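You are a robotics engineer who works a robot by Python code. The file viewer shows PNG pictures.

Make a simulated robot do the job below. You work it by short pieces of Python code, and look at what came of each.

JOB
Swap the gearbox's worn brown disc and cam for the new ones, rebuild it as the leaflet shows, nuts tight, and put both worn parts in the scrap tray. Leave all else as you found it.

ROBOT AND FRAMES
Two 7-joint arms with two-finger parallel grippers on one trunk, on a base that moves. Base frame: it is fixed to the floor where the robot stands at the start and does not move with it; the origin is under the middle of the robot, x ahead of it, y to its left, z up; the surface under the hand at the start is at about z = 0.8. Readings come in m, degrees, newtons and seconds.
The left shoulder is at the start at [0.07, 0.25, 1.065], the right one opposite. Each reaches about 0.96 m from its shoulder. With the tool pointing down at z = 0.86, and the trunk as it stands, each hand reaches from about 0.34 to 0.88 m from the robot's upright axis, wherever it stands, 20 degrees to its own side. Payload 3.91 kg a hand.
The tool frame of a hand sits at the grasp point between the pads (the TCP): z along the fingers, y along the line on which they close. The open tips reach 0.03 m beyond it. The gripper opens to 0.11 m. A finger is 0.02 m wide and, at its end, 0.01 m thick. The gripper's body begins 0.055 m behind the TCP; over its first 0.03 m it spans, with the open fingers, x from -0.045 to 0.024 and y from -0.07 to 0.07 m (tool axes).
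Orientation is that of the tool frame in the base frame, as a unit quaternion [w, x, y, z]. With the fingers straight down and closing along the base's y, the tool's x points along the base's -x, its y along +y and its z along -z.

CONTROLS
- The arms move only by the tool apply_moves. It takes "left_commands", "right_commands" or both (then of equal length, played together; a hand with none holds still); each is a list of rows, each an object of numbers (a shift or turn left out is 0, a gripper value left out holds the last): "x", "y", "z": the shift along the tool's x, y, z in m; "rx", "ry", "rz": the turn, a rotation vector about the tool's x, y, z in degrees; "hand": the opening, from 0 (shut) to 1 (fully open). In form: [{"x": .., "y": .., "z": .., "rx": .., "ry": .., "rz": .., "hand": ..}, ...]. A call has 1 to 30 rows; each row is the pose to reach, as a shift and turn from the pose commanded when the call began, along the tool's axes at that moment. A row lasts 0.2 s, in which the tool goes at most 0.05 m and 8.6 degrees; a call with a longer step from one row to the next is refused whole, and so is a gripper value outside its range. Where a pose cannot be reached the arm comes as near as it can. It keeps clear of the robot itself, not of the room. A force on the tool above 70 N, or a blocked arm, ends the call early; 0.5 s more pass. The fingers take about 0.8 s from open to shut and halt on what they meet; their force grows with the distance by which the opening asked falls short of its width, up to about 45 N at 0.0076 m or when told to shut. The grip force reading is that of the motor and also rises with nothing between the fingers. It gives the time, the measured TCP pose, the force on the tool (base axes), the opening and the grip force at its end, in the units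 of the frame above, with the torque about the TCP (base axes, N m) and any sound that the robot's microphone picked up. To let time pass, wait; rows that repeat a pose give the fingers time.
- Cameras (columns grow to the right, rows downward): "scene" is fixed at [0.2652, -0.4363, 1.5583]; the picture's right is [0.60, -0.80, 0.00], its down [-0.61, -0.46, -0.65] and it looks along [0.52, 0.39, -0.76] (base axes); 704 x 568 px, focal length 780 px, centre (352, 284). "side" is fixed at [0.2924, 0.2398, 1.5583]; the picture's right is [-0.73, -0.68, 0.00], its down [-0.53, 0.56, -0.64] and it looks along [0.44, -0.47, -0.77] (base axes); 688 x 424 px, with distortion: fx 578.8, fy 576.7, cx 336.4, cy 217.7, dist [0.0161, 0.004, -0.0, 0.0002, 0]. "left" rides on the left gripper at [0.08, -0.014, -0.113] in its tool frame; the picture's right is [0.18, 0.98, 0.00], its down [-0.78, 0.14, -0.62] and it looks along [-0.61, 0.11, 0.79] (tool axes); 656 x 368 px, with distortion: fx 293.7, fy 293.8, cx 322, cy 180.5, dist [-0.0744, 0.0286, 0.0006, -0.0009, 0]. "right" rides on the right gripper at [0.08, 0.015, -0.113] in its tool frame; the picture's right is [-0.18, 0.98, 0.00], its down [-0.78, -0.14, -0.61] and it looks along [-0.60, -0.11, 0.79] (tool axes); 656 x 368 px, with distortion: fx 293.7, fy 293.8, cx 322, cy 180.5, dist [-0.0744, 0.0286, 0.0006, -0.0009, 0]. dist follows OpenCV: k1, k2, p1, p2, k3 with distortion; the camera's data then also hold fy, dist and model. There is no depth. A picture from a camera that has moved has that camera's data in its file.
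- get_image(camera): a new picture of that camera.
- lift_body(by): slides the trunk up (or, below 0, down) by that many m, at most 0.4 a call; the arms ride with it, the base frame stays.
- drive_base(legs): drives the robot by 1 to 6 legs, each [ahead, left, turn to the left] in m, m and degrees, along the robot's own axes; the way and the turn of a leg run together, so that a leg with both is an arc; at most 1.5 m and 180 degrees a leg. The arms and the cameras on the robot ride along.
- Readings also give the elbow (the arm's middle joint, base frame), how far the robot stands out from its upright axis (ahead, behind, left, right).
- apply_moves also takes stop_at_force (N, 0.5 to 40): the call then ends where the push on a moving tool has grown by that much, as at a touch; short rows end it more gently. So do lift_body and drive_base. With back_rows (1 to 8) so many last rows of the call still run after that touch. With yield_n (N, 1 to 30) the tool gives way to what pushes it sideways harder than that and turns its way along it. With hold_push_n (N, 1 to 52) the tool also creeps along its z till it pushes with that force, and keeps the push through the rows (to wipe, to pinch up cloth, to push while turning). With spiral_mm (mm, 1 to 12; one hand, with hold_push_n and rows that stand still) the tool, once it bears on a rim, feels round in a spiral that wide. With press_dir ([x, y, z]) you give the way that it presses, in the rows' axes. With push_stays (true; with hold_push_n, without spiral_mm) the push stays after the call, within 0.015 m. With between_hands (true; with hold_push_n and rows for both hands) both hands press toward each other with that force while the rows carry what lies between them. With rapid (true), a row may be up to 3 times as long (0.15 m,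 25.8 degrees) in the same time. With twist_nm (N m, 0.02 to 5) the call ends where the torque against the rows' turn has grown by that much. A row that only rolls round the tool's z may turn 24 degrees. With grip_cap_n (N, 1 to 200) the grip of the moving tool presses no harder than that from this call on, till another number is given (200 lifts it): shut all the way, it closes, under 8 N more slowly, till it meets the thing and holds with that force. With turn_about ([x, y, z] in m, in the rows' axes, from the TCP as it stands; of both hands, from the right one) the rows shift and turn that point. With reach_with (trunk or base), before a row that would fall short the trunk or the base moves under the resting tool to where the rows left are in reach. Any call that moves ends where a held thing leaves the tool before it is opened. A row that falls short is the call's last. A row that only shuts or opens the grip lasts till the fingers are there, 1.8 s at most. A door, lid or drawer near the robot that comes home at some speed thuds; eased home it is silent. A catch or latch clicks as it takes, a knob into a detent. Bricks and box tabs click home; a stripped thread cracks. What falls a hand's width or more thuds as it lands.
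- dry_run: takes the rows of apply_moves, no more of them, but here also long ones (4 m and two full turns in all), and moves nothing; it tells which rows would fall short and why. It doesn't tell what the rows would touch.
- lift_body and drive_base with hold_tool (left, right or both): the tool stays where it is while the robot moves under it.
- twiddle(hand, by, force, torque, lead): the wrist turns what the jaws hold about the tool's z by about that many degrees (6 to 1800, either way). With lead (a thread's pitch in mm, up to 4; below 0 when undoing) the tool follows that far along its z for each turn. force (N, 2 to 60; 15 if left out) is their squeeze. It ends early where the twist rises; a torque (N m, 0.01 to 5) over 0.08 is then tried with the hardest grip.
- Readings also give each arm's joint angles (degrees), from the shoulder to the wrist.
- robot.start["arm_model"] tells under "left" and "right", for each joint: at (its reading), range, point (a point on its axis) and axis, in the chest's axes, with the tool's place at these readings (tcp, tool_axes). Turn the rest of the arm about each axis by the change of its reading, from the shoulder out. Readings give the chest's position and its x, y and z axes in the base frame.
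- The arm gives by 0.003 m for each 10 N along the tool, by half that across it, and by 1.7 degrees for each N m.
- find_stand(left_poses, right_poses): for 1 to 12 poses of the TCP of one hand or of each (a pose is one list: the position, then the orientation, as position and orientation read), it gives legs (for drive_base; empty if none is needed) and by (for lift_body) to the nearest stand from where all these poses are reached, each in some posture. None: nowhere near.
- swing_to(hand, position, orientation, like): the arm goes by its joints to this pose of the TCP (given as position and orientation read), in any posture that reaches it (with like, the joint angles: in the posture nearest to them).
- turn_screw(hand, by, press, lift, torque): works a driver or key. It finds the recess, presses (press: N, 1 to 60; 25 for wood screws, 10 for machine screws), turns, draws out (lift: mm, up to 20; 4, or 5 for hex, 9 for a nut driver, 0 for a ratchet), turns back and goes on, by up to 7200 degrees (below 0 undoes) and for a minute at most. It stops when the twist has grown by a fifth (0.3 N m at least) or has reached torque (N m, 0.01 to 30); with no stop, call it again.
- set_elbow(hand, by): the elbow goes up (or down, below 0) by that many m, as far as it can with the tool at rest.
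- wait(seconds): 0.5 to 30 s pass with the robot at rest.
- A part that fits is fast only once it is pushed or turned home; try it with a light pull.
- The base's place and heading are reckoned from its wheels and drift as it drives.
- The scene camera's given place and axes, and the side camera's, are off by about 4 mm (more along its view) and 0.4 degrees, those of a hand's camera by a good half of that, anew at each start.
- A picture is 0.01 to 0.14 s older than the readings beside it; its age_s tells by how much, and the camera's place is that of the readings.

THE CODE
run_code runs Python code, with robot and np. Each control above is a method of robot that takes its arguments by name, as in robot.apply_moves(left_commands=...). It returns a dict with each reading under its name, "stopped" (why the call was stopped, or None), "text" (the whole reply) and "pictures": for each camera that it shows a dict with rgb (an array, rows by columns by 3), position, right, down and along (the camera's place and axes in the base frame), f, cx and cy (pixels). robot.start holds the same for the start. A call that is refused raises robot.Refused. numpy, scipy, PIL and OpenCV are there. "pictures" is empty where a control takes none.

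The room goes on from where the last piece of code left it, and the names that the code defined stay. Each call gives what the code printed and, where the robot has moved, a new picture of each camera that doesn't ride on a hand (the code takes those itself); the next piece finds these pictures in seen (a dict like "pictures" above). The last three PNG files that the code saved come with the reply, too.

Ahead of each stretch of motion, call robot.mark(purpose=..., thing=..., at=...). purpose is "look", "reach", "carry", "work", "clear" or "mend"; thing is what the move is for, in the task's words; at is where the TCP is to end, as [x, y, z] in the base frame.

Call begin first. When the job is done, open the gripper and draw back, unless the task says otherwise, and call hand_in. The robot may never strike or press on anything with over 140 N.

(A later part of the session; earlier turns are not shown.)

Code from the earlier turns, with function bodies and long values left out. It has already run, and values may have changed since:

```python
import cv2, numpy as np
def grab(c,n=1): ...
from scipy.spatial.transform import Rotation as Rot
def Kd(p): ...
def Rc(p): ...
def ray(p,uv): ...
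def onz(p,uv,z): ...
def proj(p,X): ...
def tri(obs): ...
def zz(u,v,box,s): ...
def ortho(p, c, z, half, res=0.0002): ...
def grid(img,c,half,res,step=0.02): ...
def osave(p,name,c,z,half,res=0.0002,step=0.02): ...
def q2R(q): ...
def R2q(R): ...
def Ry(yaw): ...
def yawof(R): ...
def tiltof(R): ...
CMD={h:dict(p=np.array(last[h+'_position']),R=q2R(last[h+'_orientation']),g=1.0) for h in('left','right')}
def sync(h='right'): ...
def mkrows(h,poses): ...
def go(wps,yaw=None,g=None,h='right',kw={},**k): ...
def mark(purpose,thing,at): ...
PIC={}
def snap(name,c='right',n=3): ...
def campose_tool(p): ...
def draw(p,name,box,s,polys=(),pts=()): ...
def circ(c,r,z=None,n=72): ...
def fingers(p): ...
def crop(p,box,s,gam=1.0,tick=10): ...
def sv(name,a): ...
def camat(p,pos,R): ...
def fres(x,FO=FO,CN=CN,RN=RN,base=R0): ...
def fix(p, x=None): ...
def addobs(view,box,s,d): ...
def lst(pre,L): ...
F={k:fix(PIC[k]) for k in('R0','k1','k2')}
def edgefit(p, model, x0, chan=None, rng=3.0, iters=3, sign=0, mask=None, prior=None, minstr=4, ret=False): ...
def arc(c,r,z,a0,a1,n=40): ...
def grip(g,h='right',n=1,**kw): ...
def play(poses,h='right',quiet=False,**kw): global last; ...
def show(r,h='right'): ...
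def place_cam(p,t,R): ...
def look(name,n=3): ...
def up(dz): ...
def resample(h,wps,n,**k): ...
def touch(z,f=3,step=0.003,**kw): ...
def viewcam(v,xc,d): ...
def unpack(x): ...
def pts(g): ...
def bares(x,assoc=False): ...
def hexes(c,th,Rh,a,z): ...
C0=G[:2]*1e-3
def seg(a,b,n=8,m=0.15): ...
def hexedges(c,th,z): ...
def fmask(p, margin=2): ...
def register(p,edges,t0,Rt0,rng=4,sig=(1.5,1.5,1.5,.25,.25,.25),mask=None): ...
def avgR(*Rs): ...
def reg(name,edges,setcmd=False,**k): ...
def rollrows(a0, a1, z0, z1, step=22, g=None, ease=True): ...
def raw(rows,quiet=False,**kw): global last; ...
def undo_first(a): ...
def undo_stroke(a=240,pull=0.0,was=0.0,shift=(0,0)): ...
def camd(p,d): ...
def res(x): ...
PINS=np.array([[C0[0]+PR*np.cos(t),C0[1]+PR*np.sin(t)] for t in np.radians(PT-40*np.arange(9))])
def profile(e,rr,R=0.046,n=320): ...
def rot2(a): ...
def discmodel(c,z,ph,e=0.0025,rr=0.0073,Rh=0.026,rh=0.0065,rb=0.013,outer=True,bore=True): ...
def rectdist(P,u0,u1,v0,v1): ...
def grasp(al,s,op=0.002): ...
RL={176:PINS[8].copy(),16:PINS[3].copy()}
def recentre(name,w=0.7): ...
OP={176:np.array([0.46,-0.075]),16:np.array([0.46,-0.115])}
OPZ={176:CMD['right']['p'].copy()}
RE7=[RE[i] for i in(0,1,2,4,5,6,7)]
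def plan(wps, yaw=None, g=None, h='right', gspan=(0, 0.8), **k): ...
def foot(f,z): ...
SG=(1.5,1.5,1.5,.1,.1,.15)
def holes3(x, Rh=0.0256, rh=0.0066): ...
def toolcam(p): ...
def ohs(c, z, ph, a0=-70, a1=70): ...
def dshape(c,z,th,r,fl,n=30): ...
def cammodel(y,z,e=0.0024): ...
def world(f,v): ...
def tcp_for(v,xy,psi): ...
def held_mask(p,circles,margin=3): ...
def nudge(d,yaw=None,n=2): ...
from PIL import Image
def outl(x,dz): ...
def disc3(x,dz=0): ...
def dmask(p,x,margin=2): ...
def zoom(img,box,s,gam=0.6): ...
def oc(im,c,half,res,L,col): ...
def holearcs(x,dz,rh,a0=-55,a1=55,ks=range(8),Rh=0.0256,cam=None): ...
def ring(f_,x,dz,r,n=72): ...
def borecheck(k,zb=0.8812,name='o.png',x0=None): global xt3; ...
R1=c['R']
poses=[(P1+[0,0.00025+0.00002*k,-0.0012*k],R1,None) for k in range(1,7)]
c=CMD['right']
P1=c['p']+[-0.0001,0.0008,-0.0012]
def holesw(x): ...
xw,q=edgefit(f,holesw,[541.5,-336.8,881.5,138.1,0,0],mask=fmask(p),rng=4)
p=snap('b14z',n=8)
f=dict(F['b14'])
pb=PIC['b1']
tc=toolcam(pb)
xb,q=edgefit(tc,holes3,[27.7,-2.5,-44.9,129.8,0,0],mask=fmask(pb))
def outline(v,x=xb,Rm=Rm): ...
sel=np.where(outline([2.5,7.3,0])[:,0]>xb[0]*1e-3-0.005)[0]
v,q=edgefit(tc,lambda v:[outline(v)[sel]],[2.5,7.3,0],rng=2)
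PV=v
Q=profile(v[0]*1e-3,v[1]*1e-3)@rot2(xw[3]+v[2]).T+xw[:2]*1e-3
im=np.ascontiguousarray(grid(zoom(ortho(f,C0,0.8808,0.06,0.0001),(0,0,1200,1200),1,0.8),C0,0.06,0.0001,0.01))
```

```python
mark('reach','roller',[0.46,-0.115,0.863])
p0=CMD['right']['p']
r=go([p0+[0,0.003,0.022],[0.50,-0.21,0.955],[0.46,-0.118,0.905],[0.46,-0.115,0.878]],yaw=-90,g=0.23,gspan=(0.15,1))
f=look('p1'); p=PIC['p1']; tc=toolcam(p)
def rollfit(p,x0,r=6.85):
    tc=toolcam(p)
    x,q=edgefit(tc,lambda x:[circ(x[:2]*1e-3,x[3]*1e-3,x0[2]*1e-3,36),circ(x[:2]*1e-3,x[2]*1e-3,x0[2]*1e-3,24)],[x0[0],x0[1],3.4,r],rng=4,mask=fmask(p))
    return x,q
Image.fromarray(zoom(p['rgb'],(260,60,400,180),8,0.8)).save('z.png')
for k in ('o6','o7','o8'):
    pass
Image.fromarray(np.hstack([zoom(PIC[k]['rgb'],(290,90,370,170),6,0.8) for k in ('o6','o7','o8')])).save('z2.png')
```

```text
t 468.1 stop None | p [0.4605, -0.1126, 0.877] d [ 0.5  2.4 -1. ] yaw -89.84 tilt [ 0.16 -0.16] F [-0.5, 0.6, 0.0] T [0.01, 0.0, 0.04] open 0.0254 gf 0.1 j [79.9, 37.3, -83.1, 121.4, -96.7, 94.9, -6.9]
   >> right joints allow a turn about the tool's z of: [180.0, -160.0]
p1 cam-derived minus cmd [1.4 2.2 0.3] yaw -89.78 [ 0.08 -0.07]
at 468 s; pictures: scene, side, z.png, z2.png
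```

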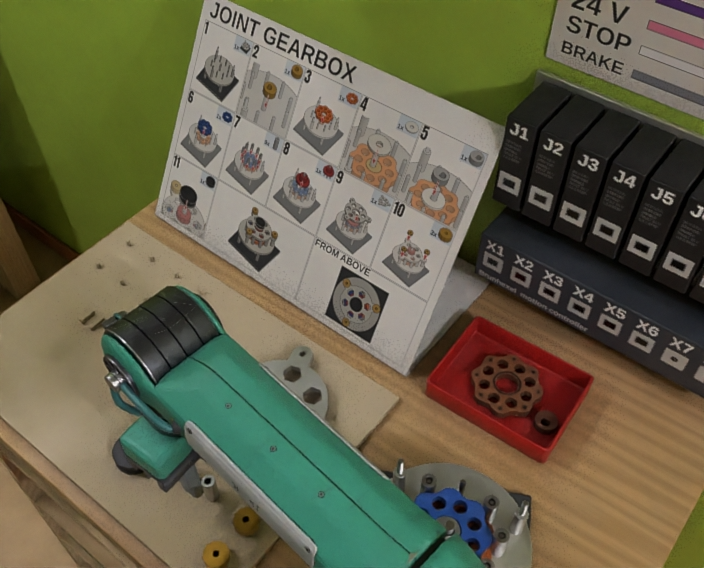

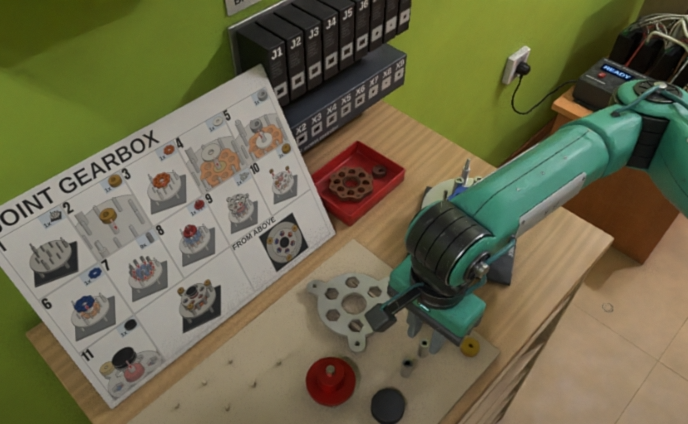

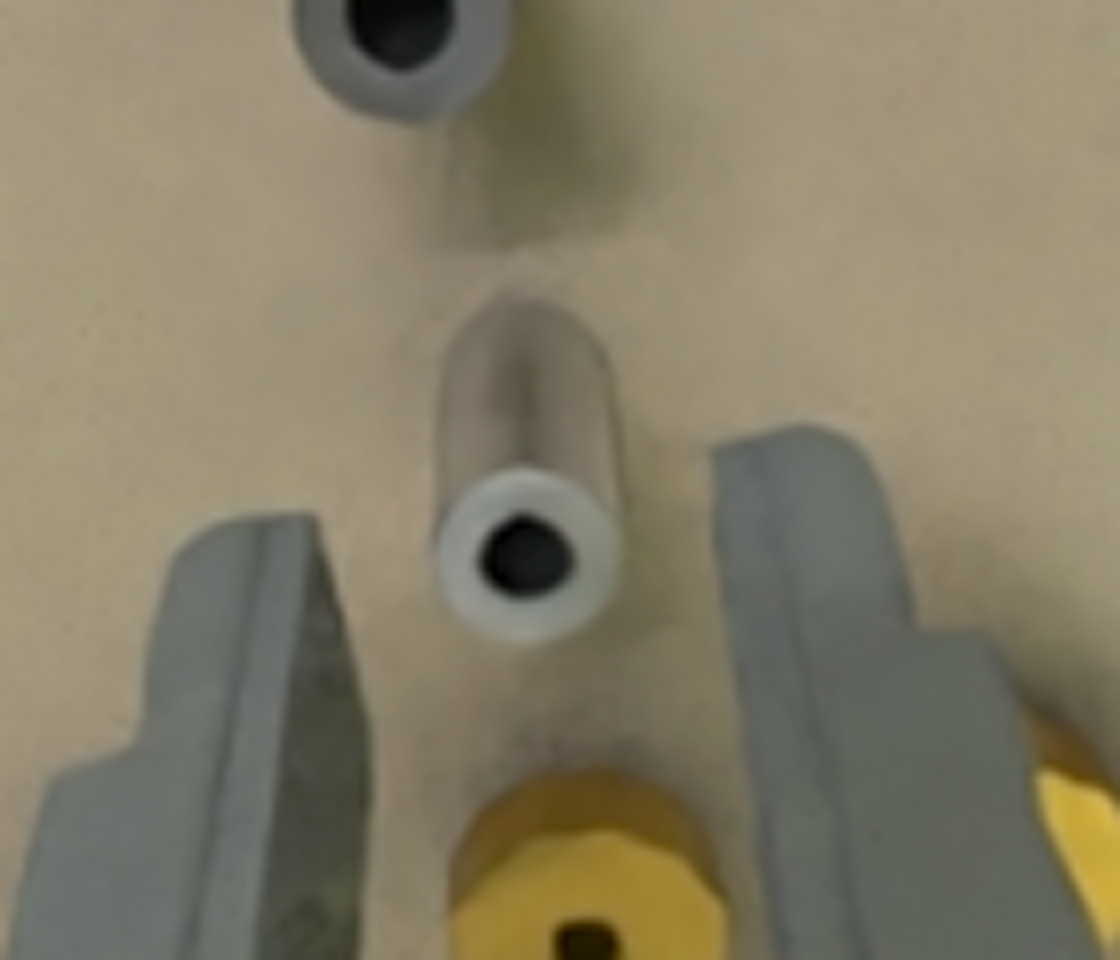

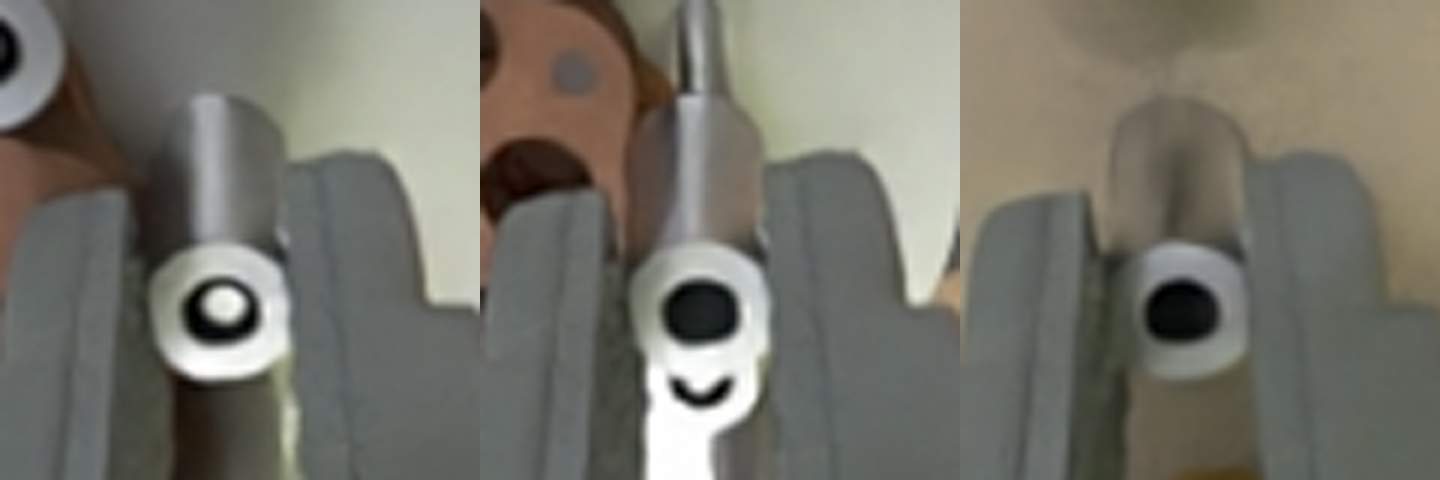

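```python
def rollfit(p,x0,L=32.0,r=6.9,both=True):
    tc=toolcam(p)
    def m(x):
        c=x[:2]*1e-3; z=x[2]*1e-3
        out=[circ(c,r*1e-3,z,36),circ(c,x[3]*1e-3,z,24)]
        if both: out.append(arc(c,r*1e-3,z-L*1e-3,170-60,170+60,16))
        return out
    x,q=edgefit(tc,m,[*x0,3.5],rng=3.5,mask=fmask(p),prior=lambda x:np.array([0.3*(x[2]-x0[2])/1.0]))
    return x,q,m(x)
for k,x0 in (('o6',[0,0,-23.3]),('o7',[0,0,-23.3]),('o8',[0,0,-23.3]),('p1',[0,0,-39.0])):
    x,q,m=rollfit(PIC[k],x0); print(k,x,q)
draw(toolcam(PIC['p1']),'z.png',(260,60,400,180),8,m)
dxy=rot2(-90)@x[:2]*1e-3; print(dxy)
tgt=np.r_[CMD['right']['p'][:2]+dxy,0.878+x[2]*1e-3+0.0232]; print(tgt)
if np.linalg.norm(dxy)<0.003:
    r=go([tgt],step=0.008)
    r=grip(0.0,grip_cap_n=20)
    p=snap('p2'); x,q,m=rollfit(p,[0,0,-23.3]); print(x,q)
    draw(toolcam(p),'z2.png',(260,60,400,180),8,m)
```

```text
o6 [  0.9004  -0.1094 -23.9802   3.4995] (55, 78, 0.17)
o7 [  0.3875  -0.0316 -23.1458   3.5485] (52, 78, 0.19)
o8 [  1.1061  -0.102  -24.5152   3.4324] (55, 78, 0.18)
p1 [  2.144   -0.66   -40.4538   3.4296] (78, 78, 0.2)
[-0.0007 -0.0021]
[ 0.4593 -0.1171  0.8607]
t 469.0 stop None | p [0.46, -0.1141, 0.8611] d [0.7 3.  0.4] yaw -89.84 tilt [ 0.16 -0.16] F [0.4, 0.1, 0.4] T [-0.01, 0.03, 0.01] open 0.0254 gf 0.0 j [78.4, 37.7, -84.1, 121.4, -98.7, 93.8, -7.3]
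   >> right joints allow a turn about the tool's z of: [180.0, -160.0]
t 471.0 stop None | p [0.4593, -0.115, 0.8608] d [-0.   2.1  0.1] yaw -89.76 tilt [ 0.16 -0.16] F [-0.4, 0.2, 0.0] T [0.02, -0.01, -0.01] open 0.0123 gf 16.0 j [78.3, 37.8, -84.1, 121.7, -99.0, 93.7, -7.1]
   >> right joints allow a turn about the tool's z of: [180.0, -160.0]
[ -0.0535  -0.0101 -23.3159   3.4284] (55, 78, 0.1)
at 471 s; pictures: scene, side, z.png, z2.png
```

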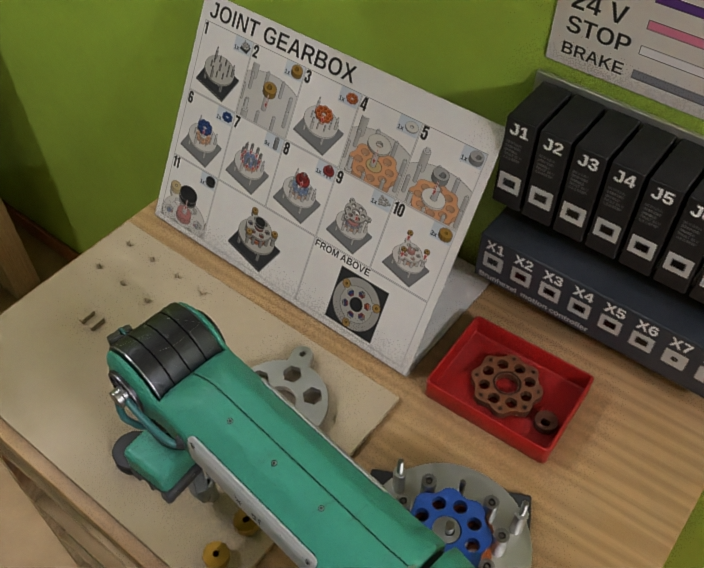

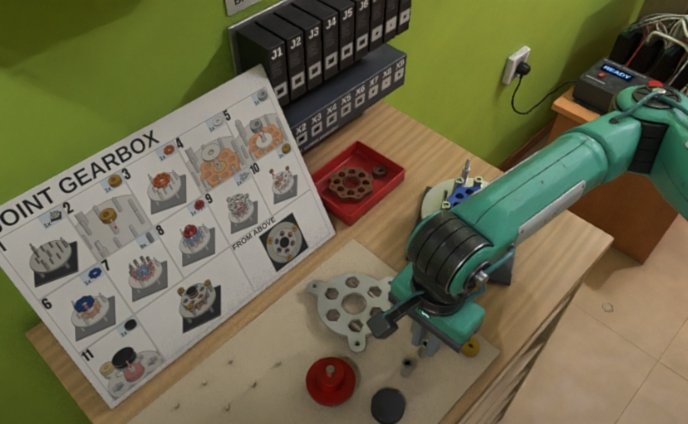

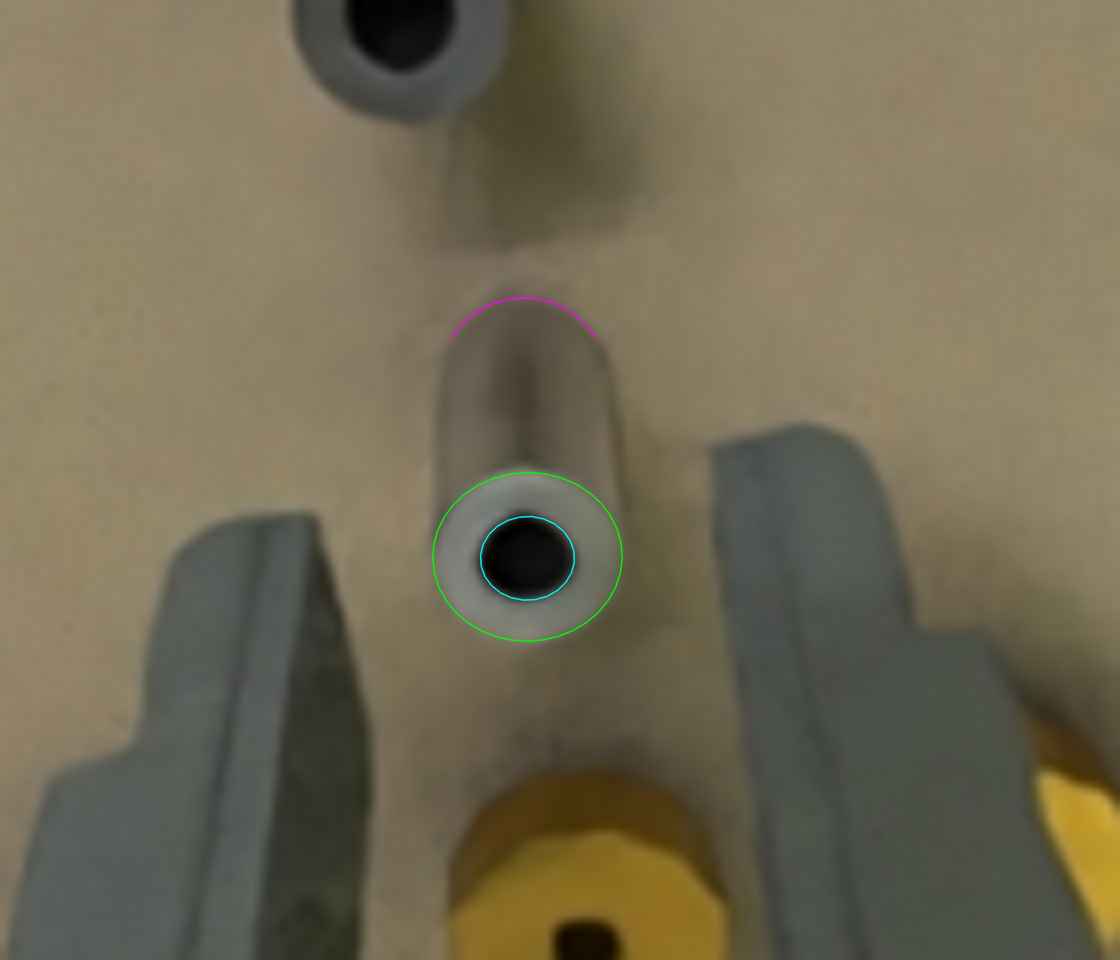

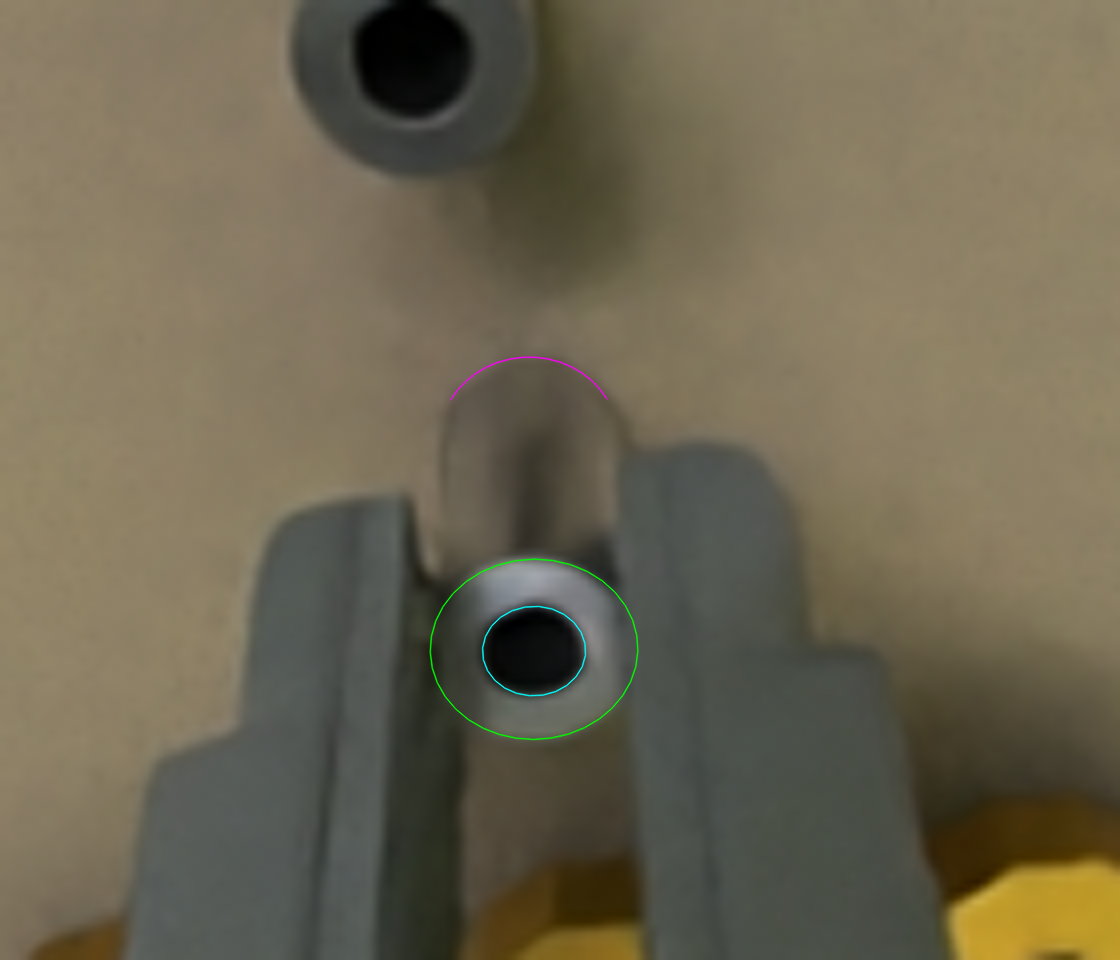

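```python
xr=x.copy()
I7=(0,1,2,4,5,6,7)
PE7=[circ(PINS[i],0.00185,0.8896,16) for i in I7]
BE7=[circ(PINS[i],0.00345,0.8904,20) for i in I7]
PIC['b14y']=dict(PIC['b14'],rgb=PIC['b14z']['rgb'])
f=reg('b14y',BE7,sig=(1.5,1.5,1.5,0.05,0.05,0.15),rng=2)
xw,q=edgefit(f,holesw,xw,mask=fmask(PIC['b14']),rng=3); print(xw,q)
f=reg('b14y',BE7+PE7,sig=(1.5,1.5,1.5,0.05,0.05,0.15),rng=1.6)
xw,q=edgefit(f,holesw,xw,mask=fmask(PIC['b14']),rng=3); print(xw,q)
BH=holesw(np.r_[xw[:4],0,0])[:8]
t=RL[16]
mark('carry','roller',[*t,0.914])
p0=CMD['right']['p']
r=go([p0+[0,0,0.03],[0.485,-0.16,0.955],[0.555,-0.275,0.988],[t[0]-0.002,t[1]+0.003,0.978],[*t,0.951]],yaw=-84)
f=look('p3'); p=PIC['p3']
x,q,m=rollfit(p,[0,0,-23.3]); print(x,q)
hm=held_mask(p,[circ((0,0),0.007,-0.0233),circ((0,0),0.007,-0.0555)])
f=reg('p3',BH+BE7,sig=SG,mask=hm)
bot=world(f,[x[0]*1e-3,x[1]*1e-3,x[2]*1e-3-0.032]); print('bottom',bot,'minus pin',(bot[:2]-PINS[3])*1e3)
pin=lambda i:[np.array([[*(PINS[i]+d),z] for z in (0.858,0.89)]) for d in ([0.0025,0],[-0.0025,0])]
draw(f,'z.png',(200,20,440,200),5,BH+BE7+pin(3))
```

```text
register: dev [ 0.38 -0.15  1.62  0.   -0.03 -0.06] (138, 147, 0.2)
b14y registered minus cmd [ 0.32 -0.15  2.85] yaw -86.07 tilt [0.03 0.  ]
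[ 541.4731 -338.0498  880.9603  138.4382   -0.1736    0.1235] (205, 205, 0.1)
register: dev [ 0.35 -0.1   1.63 -0.   -0.13 -0.1 ] (259, 266, 0.11)
b14y registered minus cmd [ 0.29 -0.1   2.86] yaw -86.11 tilt [ 0.13 -0.  ]
[ 541.5363 -338.0025  880.9701  138.3989   -0.1894    0.0154] (205, 205, 0.1)
t 474.3 stop None | p [0.5872, -0.3234, 0.9525] d [0.5 2.4 1.5] yaw -84.09 tilt [ 0.41 -0.06] F [-1.0, 0.3, -0.3] T [0.02, 0.02, 0.02] open 0.0123 gf 17.5 j [83.7, 55.4, -75.2, 101.4, -92.1, 99.8, -50.6]
   >> right joints allow a turn about the tool's z of: [220.0, -120.0]
p3 cam-derived minus cmd [-1.1  2.7  0.4] yaw -84.08 [ 0.46 -0.03]
[ -0.3964   0.0044 -22.4582   3.5378] (52, 78, 0.2)
register: dev [-0.23 -0.23  1.27 -0.02 -0.45 -0.02] (217, 315, 0.2)
p3 registered minus cmd [-0.69  1.18  2.16] yaw -84.02 tilt [ 0.45 -0.02]
bottom [ 0.5864 -0.3243  0.8987] minus pin [-0.2926  1.5545]
at 474 s; pictures: scene, side, z.png
```

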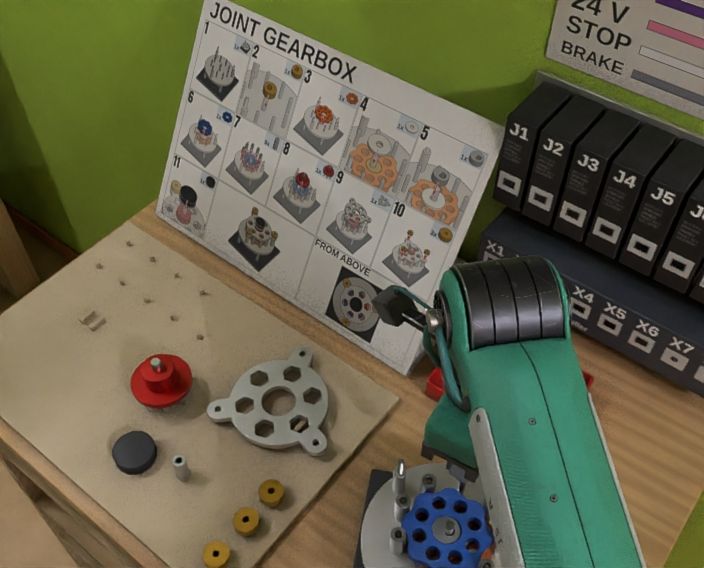

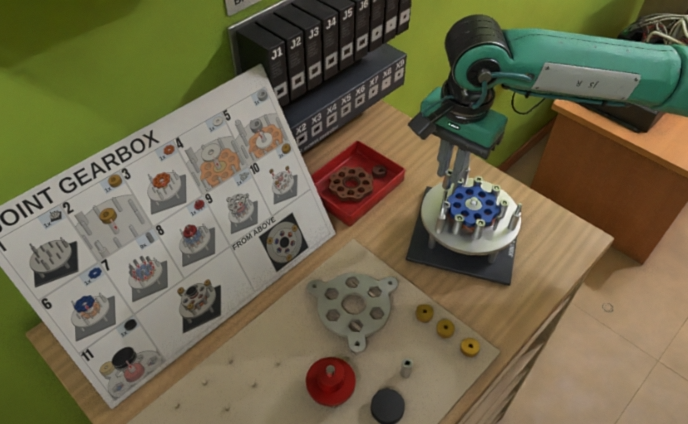

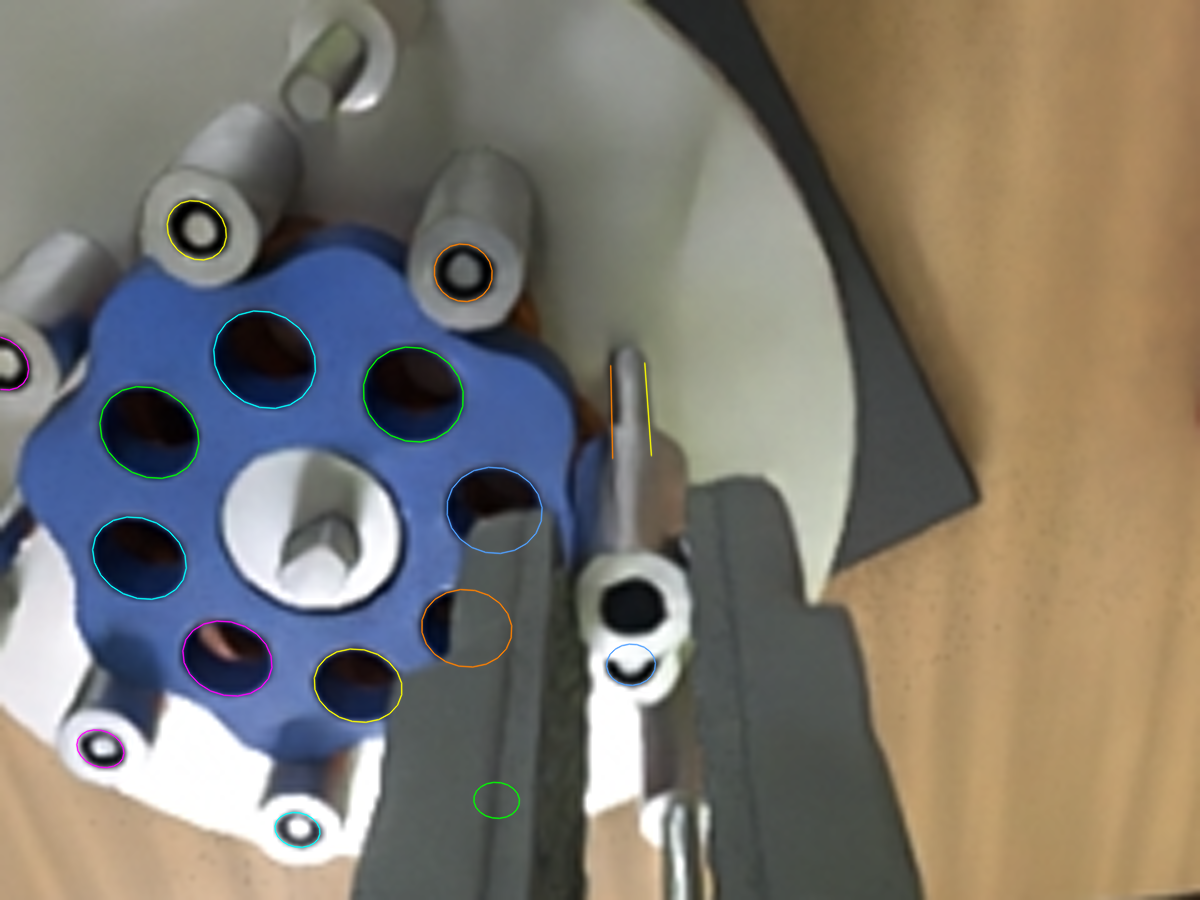

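```python
c=CMD['right']; P1=c['p']+[0.0006,-0.0011,-0.004]; R1=c['R']
zs=np.linspace(P1[2],0.9105,9)[1:]
poses=[(P1+[0,0,0.002],R1,None),(P1,R1,None)]+[(np.r_[P1[:2],z],R1,None) for z in zs]
r=play(poses,stop_at_force=3)
print(CMD['right']['p'])
f=look('p4'); p=PIC['p4']
x,q,m=rollfit(p,[0,0,-23.3]); print(x,q)
f=reg('p4',BH+BE7,sig=SG,mask=hm)
top=world(f,x[:3]*1e-3); print('top',top,'minus pin',(top[:2]-PINS[3])*1e3)
draw(f,'z.png',(200,20,440,200),5,BH+BE7)
```

```text
t 477.2 stop stopped in row 10 (right hand): the force on the tool changed by as much as was asked; the commanded pose now lies on the row's line, as far along as the tool got | p [0.5877, -0.3258, 0.9104] d [ 0.4  1.1 -0.8] yaw -84.09 tilt [ 0.25 -0.07] F [-0.9, 0.0, 0.6] T [0.03, 0.09, -0.02] open 0.0122 gf 17.7 j [80.1, 55.8, -76.4, 101.4, -94.7, 96.1, -51.3]
   >> right joints allow a turn about the tool's z of: [220.0, -120.0] / stopped in row 10 (right hand): the force on the tool changed by as much as was asked; the commanded pose now lies on the row's line, as far along as the tool got
[ 0.5873 -0.3269  0.9112]
p4 cam-derived minus cmd [ 0.2  0.7 -0.2] yaw -83.98 [ 0.23 -0.04]
[  0.3986   0.1189 -23.6796   3.3129] (51, 78, 0.24)
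register: dev [-0.54 -0.13  2.49  0.65 -1.42  0.34] (203, 315, 0.22)
p4 registered minus cmd [-0.61  0.2   2.45] yaw -83.66 tilt [1.42 0.65]
top [ 0.5875 -0.3269  0.89  ] minus pin [ 0.7399 -1.0104]
at 477 s; pictures: scene, side, z.png
```

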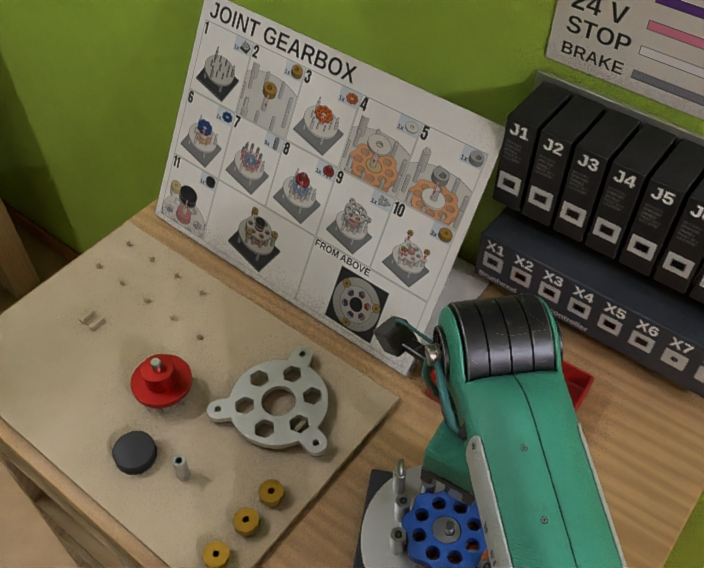

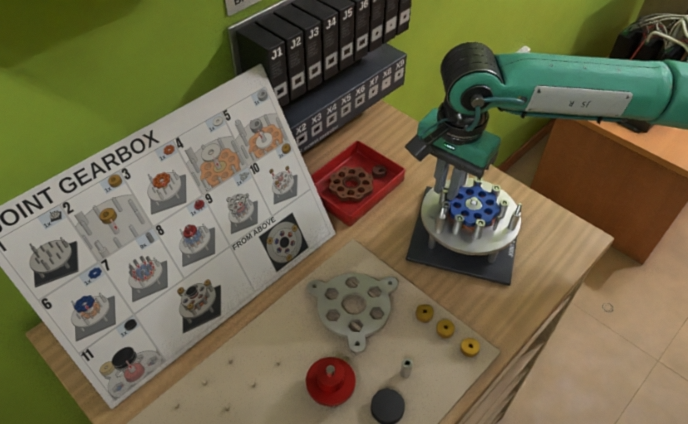

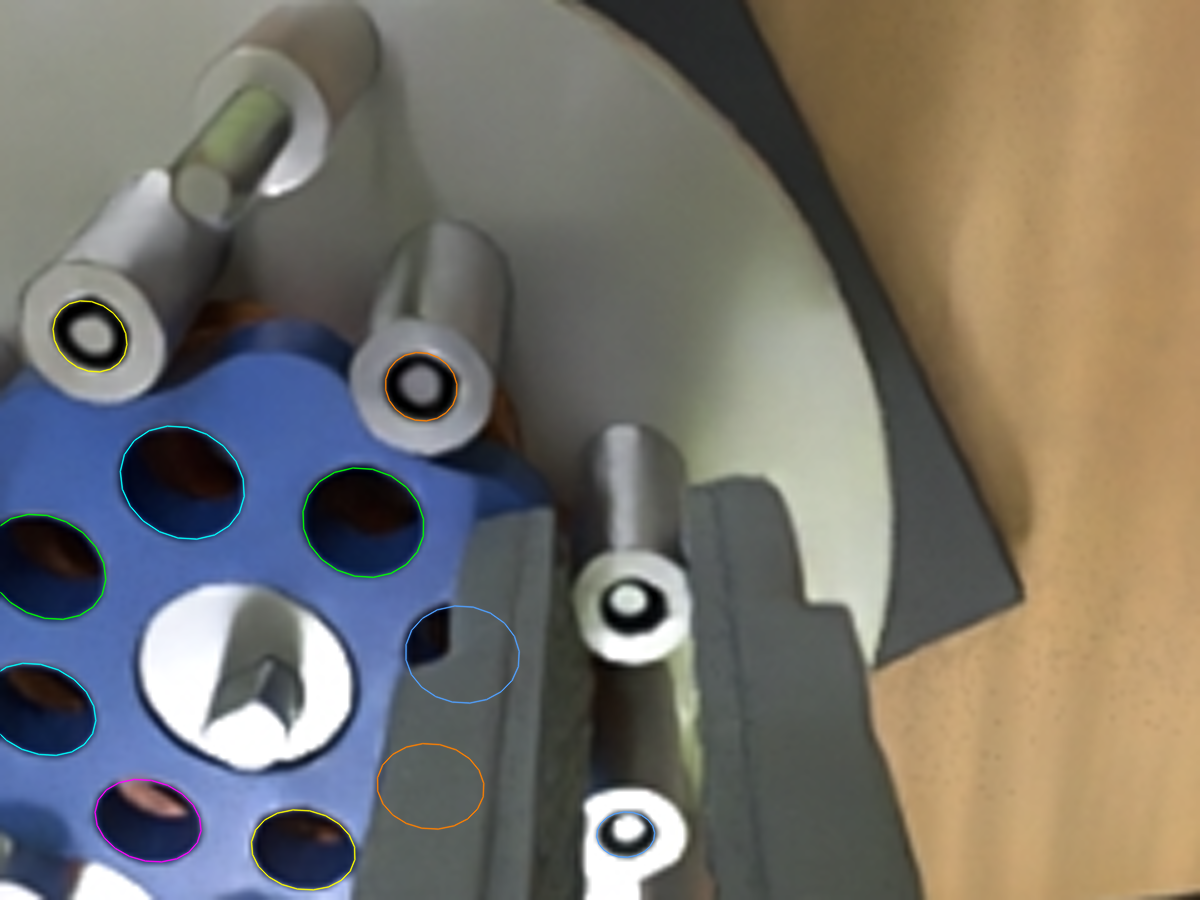

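```python
p0=CMD['right']['p'].copy()
mark('clear','roller',p0+[0,0,0.04])
ps=[(p0,CMD['right']['R'],0.22)]
r=play(ps,quiet=True)
mark('reach','roller',[0.4593,-0.077,0.861])
r=go([p0+[0,0,0.035],[0.555,-0.27,0.968],[0.475,-0.11,0.93],[0.4595,-0.078,0.897],[0.4593,-0.0765,0.877]],yaw=-90)
f=look('p5'); p=PIC['p5']
x,q,m=rollfit(p,[0,0,-39.5]); print(x,q)
draw(toolcam(p),'z.png',(260,60,400,180),6,m)
dxy=rot2(-90)@x[:2]*1e-3; print(dxy)
tgt=np.r_[CMD['right']['p'][:2]+dxy,0.877+x[2]*1e-3+0.0232]; print(tgt)
```

```text
t 481.4 stop None | p [0.4596, -0.074, 0.8782] d [0.3 2.5 1.2] yaw -89.68 tilt [0.16 0.  ] F [-0.3, 0.0, -0.6] T [0.01, 0.0, 0.01] open 0.0244 gf 0.0 j [77.8, 31.3, -81.6, 119.2, -98.6, 96.7, -3.8]
   >> right joints allow a turn about the tool's z of: [180.0, -170.0]
p5 cam-derived minus cmd [-0.   3.2  1.6] yaw -89.53 [0.22 0.05]
[  1.7412  -0.8569 -41.3396   3.4713] (78, 78, 0.19)
[-0.0009 -0.0017]
[ 0.4584 -0.0782  0.8589]
at 481 s; pictures: scene, side, z.png
```

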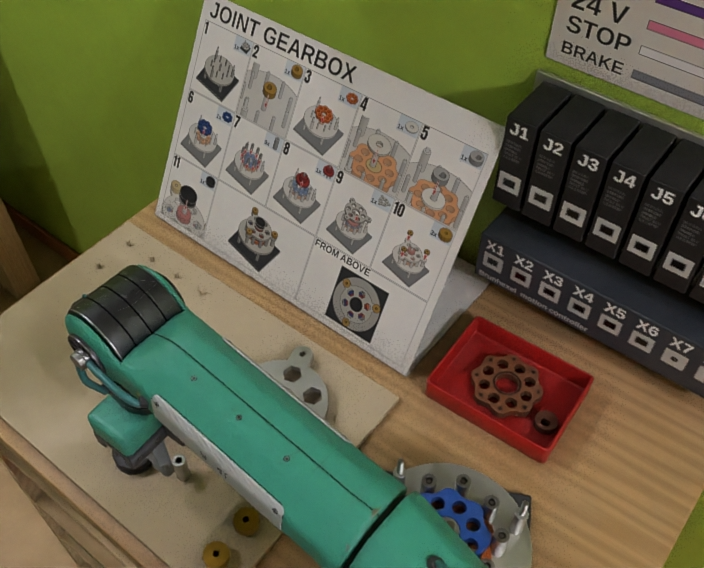

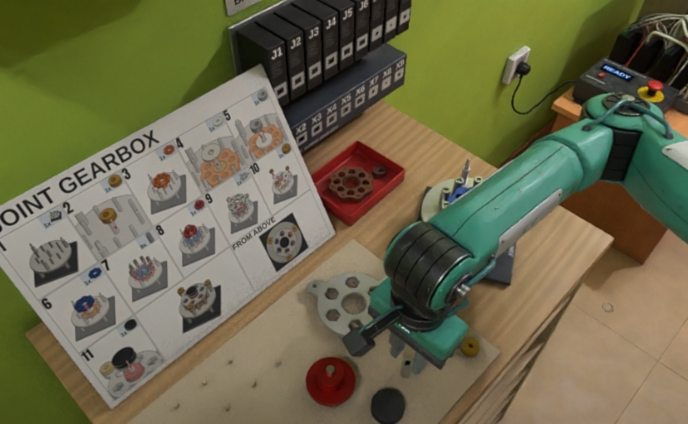

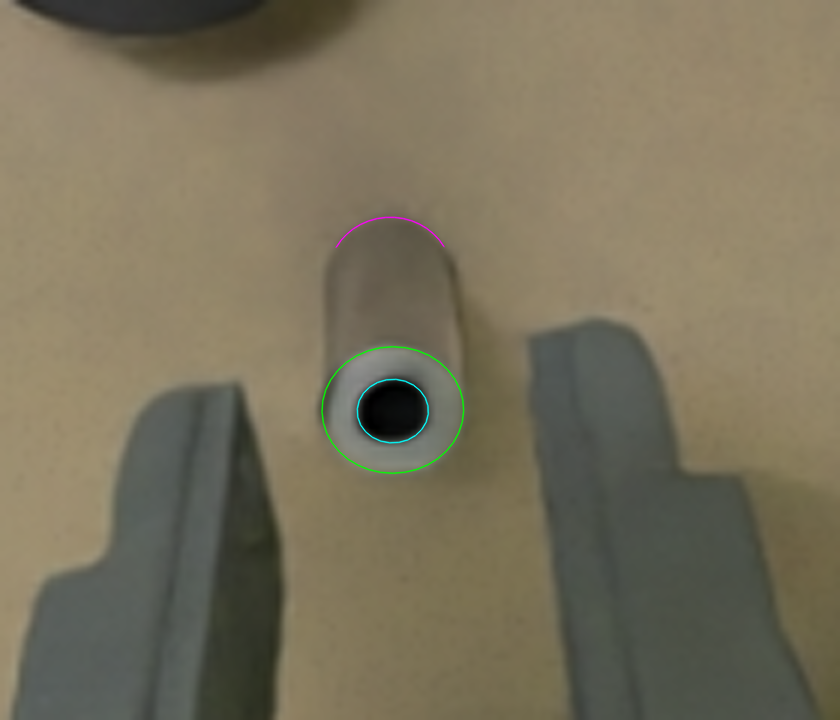

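```python
tgt[2]=0.8593
ps=plan([tgt],step=0.008); r=play(ps+[(ps[-1][0],ps[-1][1],0.0)],grip_cap_n=20)
p=snap('p6'); x,q,m=rollfit(p,[0,0,-23.3]); print(x,q); xr=x.copy()
assert abs(x[0])<2 and 0.011<r['right_opening']<0.014
t=RL[176]
mark('carry','roller',[*t,0.914])
p0=CMD['right']['p']
r=go([p0+[0,0,0.03],[0.466,-0.13,0.94],[0.49,-0.28,0.975],[t[0]-0.0005,t[1]+0.002,0.968],[t[0],t[1]-0.0006,0.950]],yaw=-90)
f=look('p7'); p=PIC['p7']
x,q,m=rollfit(p,[0,0,-23.3]); print(x,q)
BE8=BE7+[circ(PINS[3],0.00345,0.8904,20)]
f=reg('p7',BH+BE7,sig=SG,mask=hm)
bot=world(f,[xr[0]*1e-3,xr[1]*1e-3,xr[2]*1e-3-0.032]); print('bottom',bot,'minus pin',(bot[:2]-PINS[8])*1e3)
draw(f,'z.png',(240,20,480,200),5,BH+BE7+pin(8))
```

```text
t 483.6 stop None | p [0.4582, -0.0774, 0.8602] d [-0.2  0.8  0.9] yaw -90.00 tilt [0.32 0.  ] F [0.1, 0.2, 2.4] T [0.01, -0.02, -0.01] open 0.0123 gf 16.2 j [76.3, 31.8, -82.8, 119.4, -100.8, 95.6, -3.7]
   >> right joints allow a turn about the tool's z of: [180.0, -170.0]
[ -1.8514   0.0081 -23.0101   3.4463] (55, 78, 0.19)
t 487.2 stop None | p [0.4975, -0.333, 0.9519] d [0.7 2.5 1.9] yaw -89.84 tilt [0.16 0.16] F [0.4, 0.6, -1.0] T [0.01, 0.01, 0.01] open 0.0122 gf 17.6 j [79.1, 65.4, -70.1, 117.5, -89.5, 100.6, -38.8]
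   >> right joints allow a turn about the tool's z of: [210.0, -130.0]
p7 cam-derived minus cmd [-1.   1.   0.7] yaw -89.81 [0.16 0.19]
[ -1.4363  -0.0772 -23.5106   3.5677] (46, 78, 0.09)
register: dev [ 1.38 -0.41  1.75 -0.58 -0.01  0.67] (255, 315, 0.3)
p7 registered minus cmd [1.02 0.45 2.88] yaw -89.33 tilt [ 0.01 -0.58]
bottom [ 0.4978 -0.3338  0.8979] minus pin [1.0158 1.1486]
at 487 s; pictures: scene, side, z.png
```

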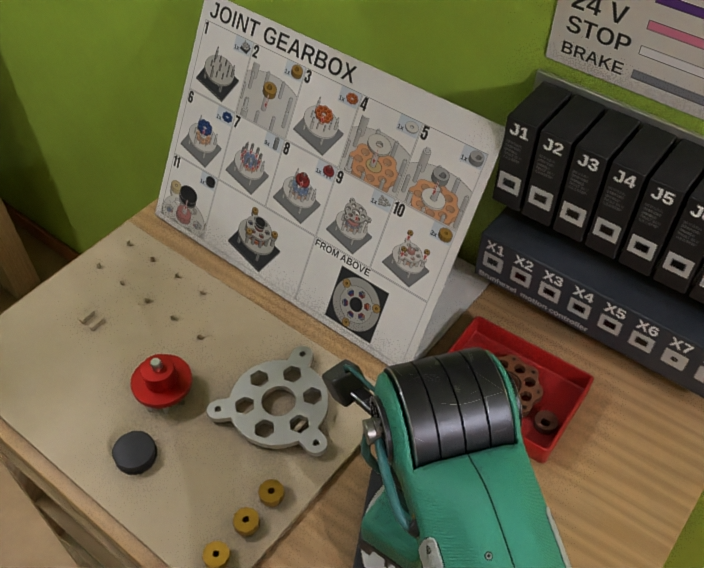

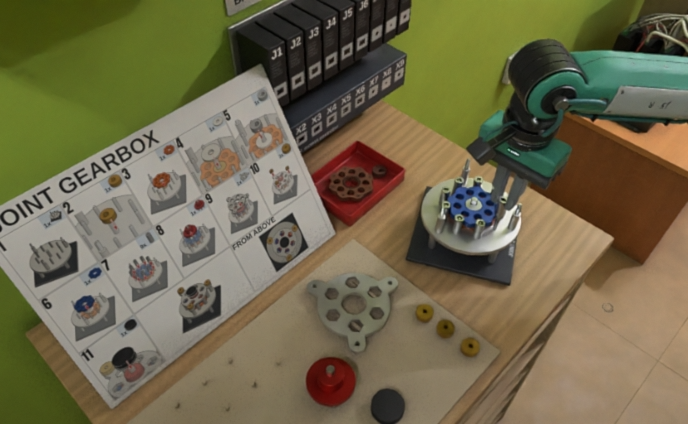

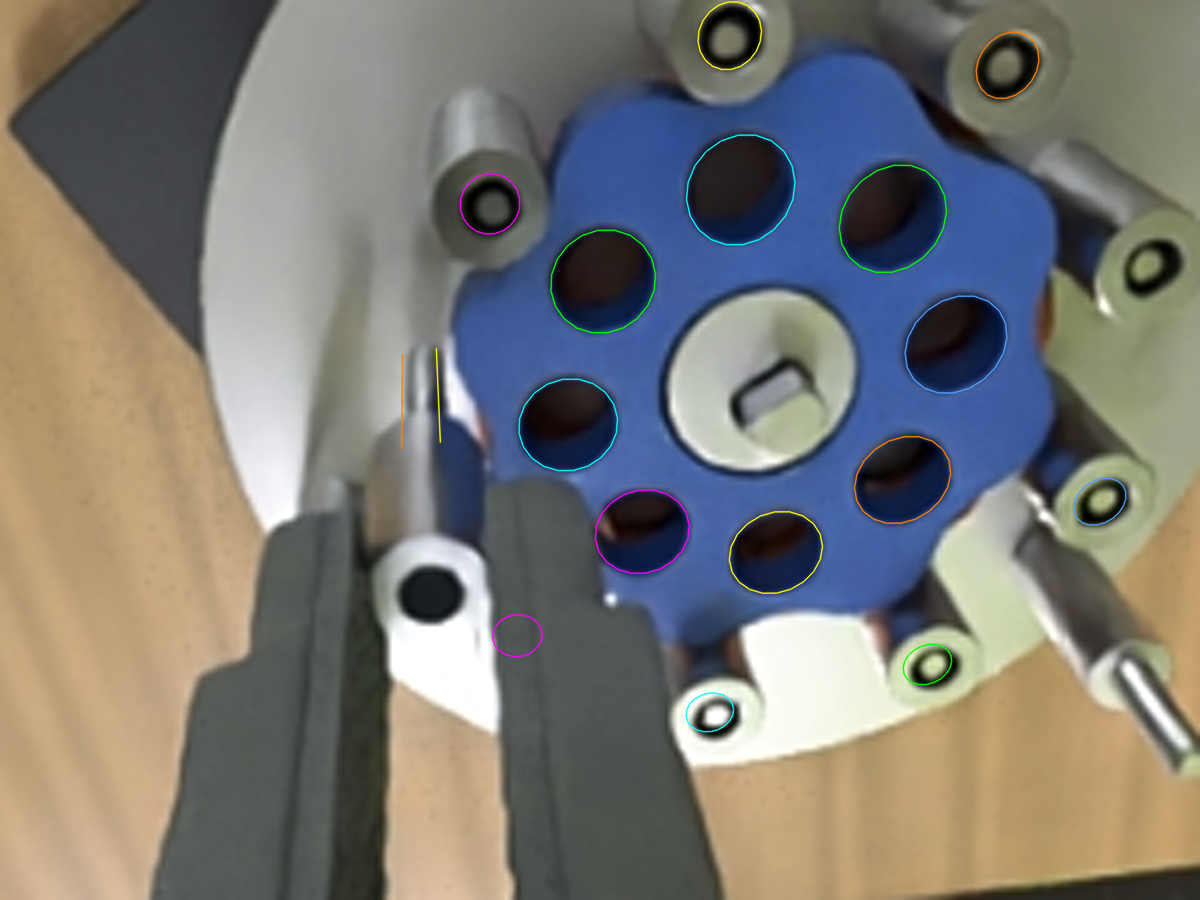

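```python
PE8=PE7+[circ(PINS[3],0.00185,0.8896,16)]
f=reg('p7',BE8+PE8,sig=SG,mask=hm,rng=2.0)
f=reg('p7',PE8+BE8,sig=(1.5,1.5,1.5,.2,.2,.2),mask=hm,rng=2.0)
xw2,q=edgefit(f,holesw,xw,mask=fmask(PIC['p7']),rng=3); print(xw2,q)
bot=world(f,[-1.75e-3,0,-0.055]); print('bottom',bot,'minus pin',(bot[:2]-PINS[8])*1e3)
Q=profile(PV[0]*1e-3,PV[1]*1e-3)@rot2(xw2[3]+PV[2]).T+xw2[:2]*1e-3
for i in range(9):
    d=np.linalg.norm(Q-PINS[i],axis=1); j=d.argmin(); n=(Q[j]-PINS[i])/d[j]
    print(i,'gap %.2f'%(d[j]*1e3-6.9),'dir %.0f'%np.degrees(np.arctan2(n[1],n[0])))
draw(f,'z.png',(240,20,480,200),5,holesw(xw2)+BE8+pin(8))
```

```text
register: dev [ 0.95 -0.25  1.61  0.05 -0.01  0.22] (218, 304, 0.21)
p7 registered minus cmd [0.59 0.61 2.74] yaw -89.78 tilt [0.01 0.05]
register: dev [ 0.91 -0.33  1.54  0.1  -0.05  0.24] (219, 304, 0.23)
p7 registered minus cmd [0.55 0.53 2.67] yaw -89.76 tilt [0.05 0.1 ]
[ 541.1604 -337.4976  880.0593  138.0025   -0.4545    0.0066] (192, 205, 0.11)
bottom [ 0.4974 -0.3332  0.8977] minus pin [0.5882 1.7788]
0 gap 1.00 dir -18
1 gap 2.12 dir -99
2 gap 1.63 dir -151
3 gap 0.89 dir 178
4 gap 0.19 dir 145
5 gap -0.37 dir 117
6 gap -0.66 dir 88
7 gap -0.60 dir 56
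8 gap -0.10 dir 23
at 487 s; pictures: z.png
```

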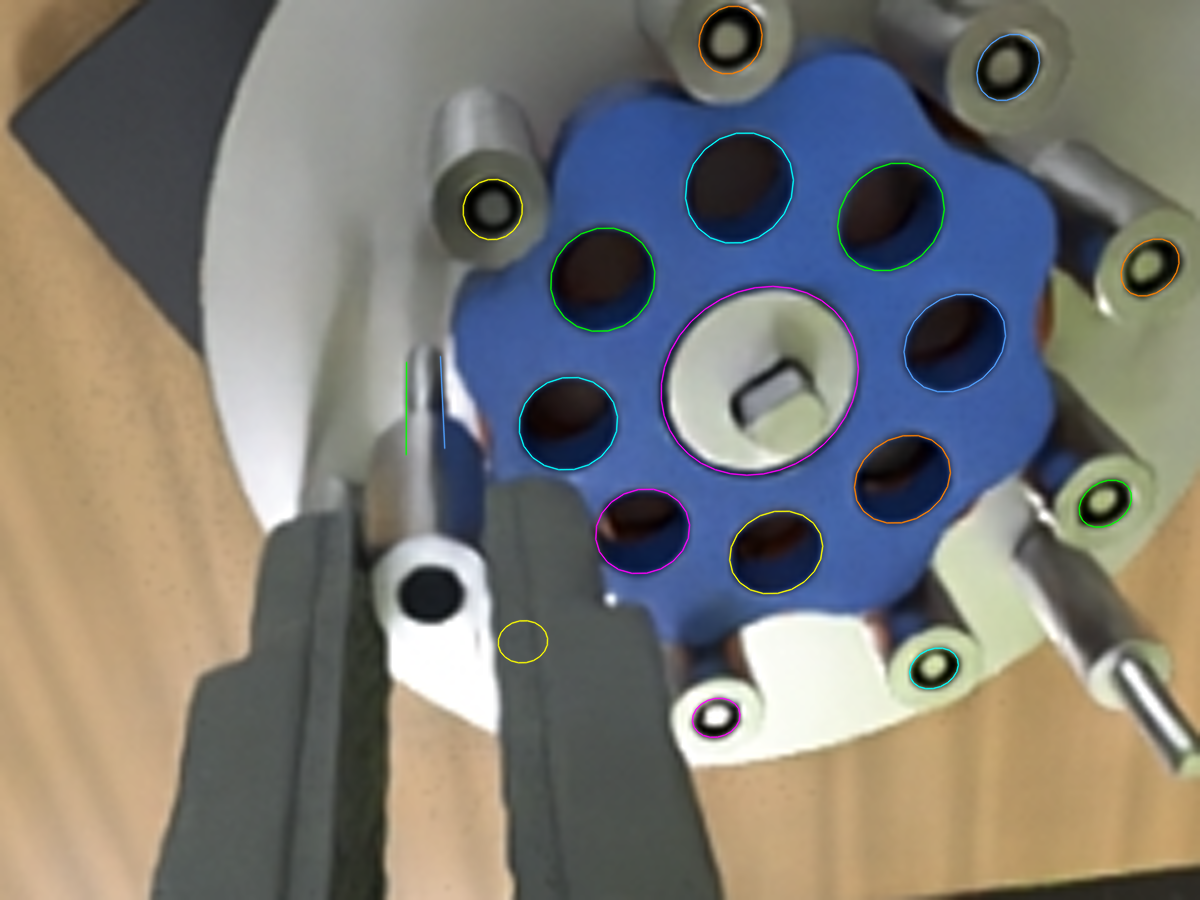

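```python
c=CMD['right']; P1=c['p']+[-0.00125,-0.0015,-0.004]; R1=c['R']
zs=np.linspace(P1[2],0.9100,9)[1:]
poses=[(P1+[0,0,0.002],R1,None),(P1,R1,None)]+[(np.r_[P1[:2]+np.array([0.0002,0.0004])*max(0,(0.933-z)/0.023),z],R1,None) for z in zs]
r=play(poses,stop_at_force=3)
print(CMD['right']['p'])
f=look('p8'); p=PIC['p8']
x,q,m=rollfit(p,xr[:3]); print(x,q)
f=reg('p8',PE8+BE8,sig=SG,mask=hm,rng=3)
top=world(f,xr[:3]*1e-3); print('top',top,'minus pin',(top[:2]-PINS[8])*1e3)
draw(f,'z.png',(260,20,500,200),5,BE8)
```

```text
t 488.7 stop stopped in row 5 (right hand): the force on the tool changed by as much as was asked; the commanded pose now lies on the row's line, as far along as the tool got | p [0.4961, -0.3352, 0.9422] d [ 0.6  1.8 -0.8] yaw -89.84 tilt [-0.    0.16] F [0.3, -0.1, -0.9] T [0.0, 0.0, 0.0] open 0.0122 gf 17.8 j [78.1, 65.8, -70.4, 117.9, -90.4, 99.6, -39.0]
   >> right joints allow a turn about the tool's z of: [210.0, -130.0] / stopped in row 5 (right hand): the force on the tool changed by as much as was asked; the commanded pose now lies on the row's line, as far along as the tool got
[ 0.4955 -0.337   0.943 ]
p8 cam-derived minus cmd [ 0.2  1.6 -1.4] yaw -89.78 [0.2  0.25]
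[ -1.087   -0.1037 -24.0988   3.594 ] (47, 78, 0.1)
register: dev [ 0.45 -0.01  0.6   0.13 -0.02  0.19] (231, 304, 0.2)
p8 registered minus cmd [0.42 0.82 0.14] yaw -89.81 tilt [0.02 0.13]
top [ 0.496  -0.3343  0.9201] minus pin [-0.8187  0.6238]
at 489 s; pictures: scene, side, z.png
```

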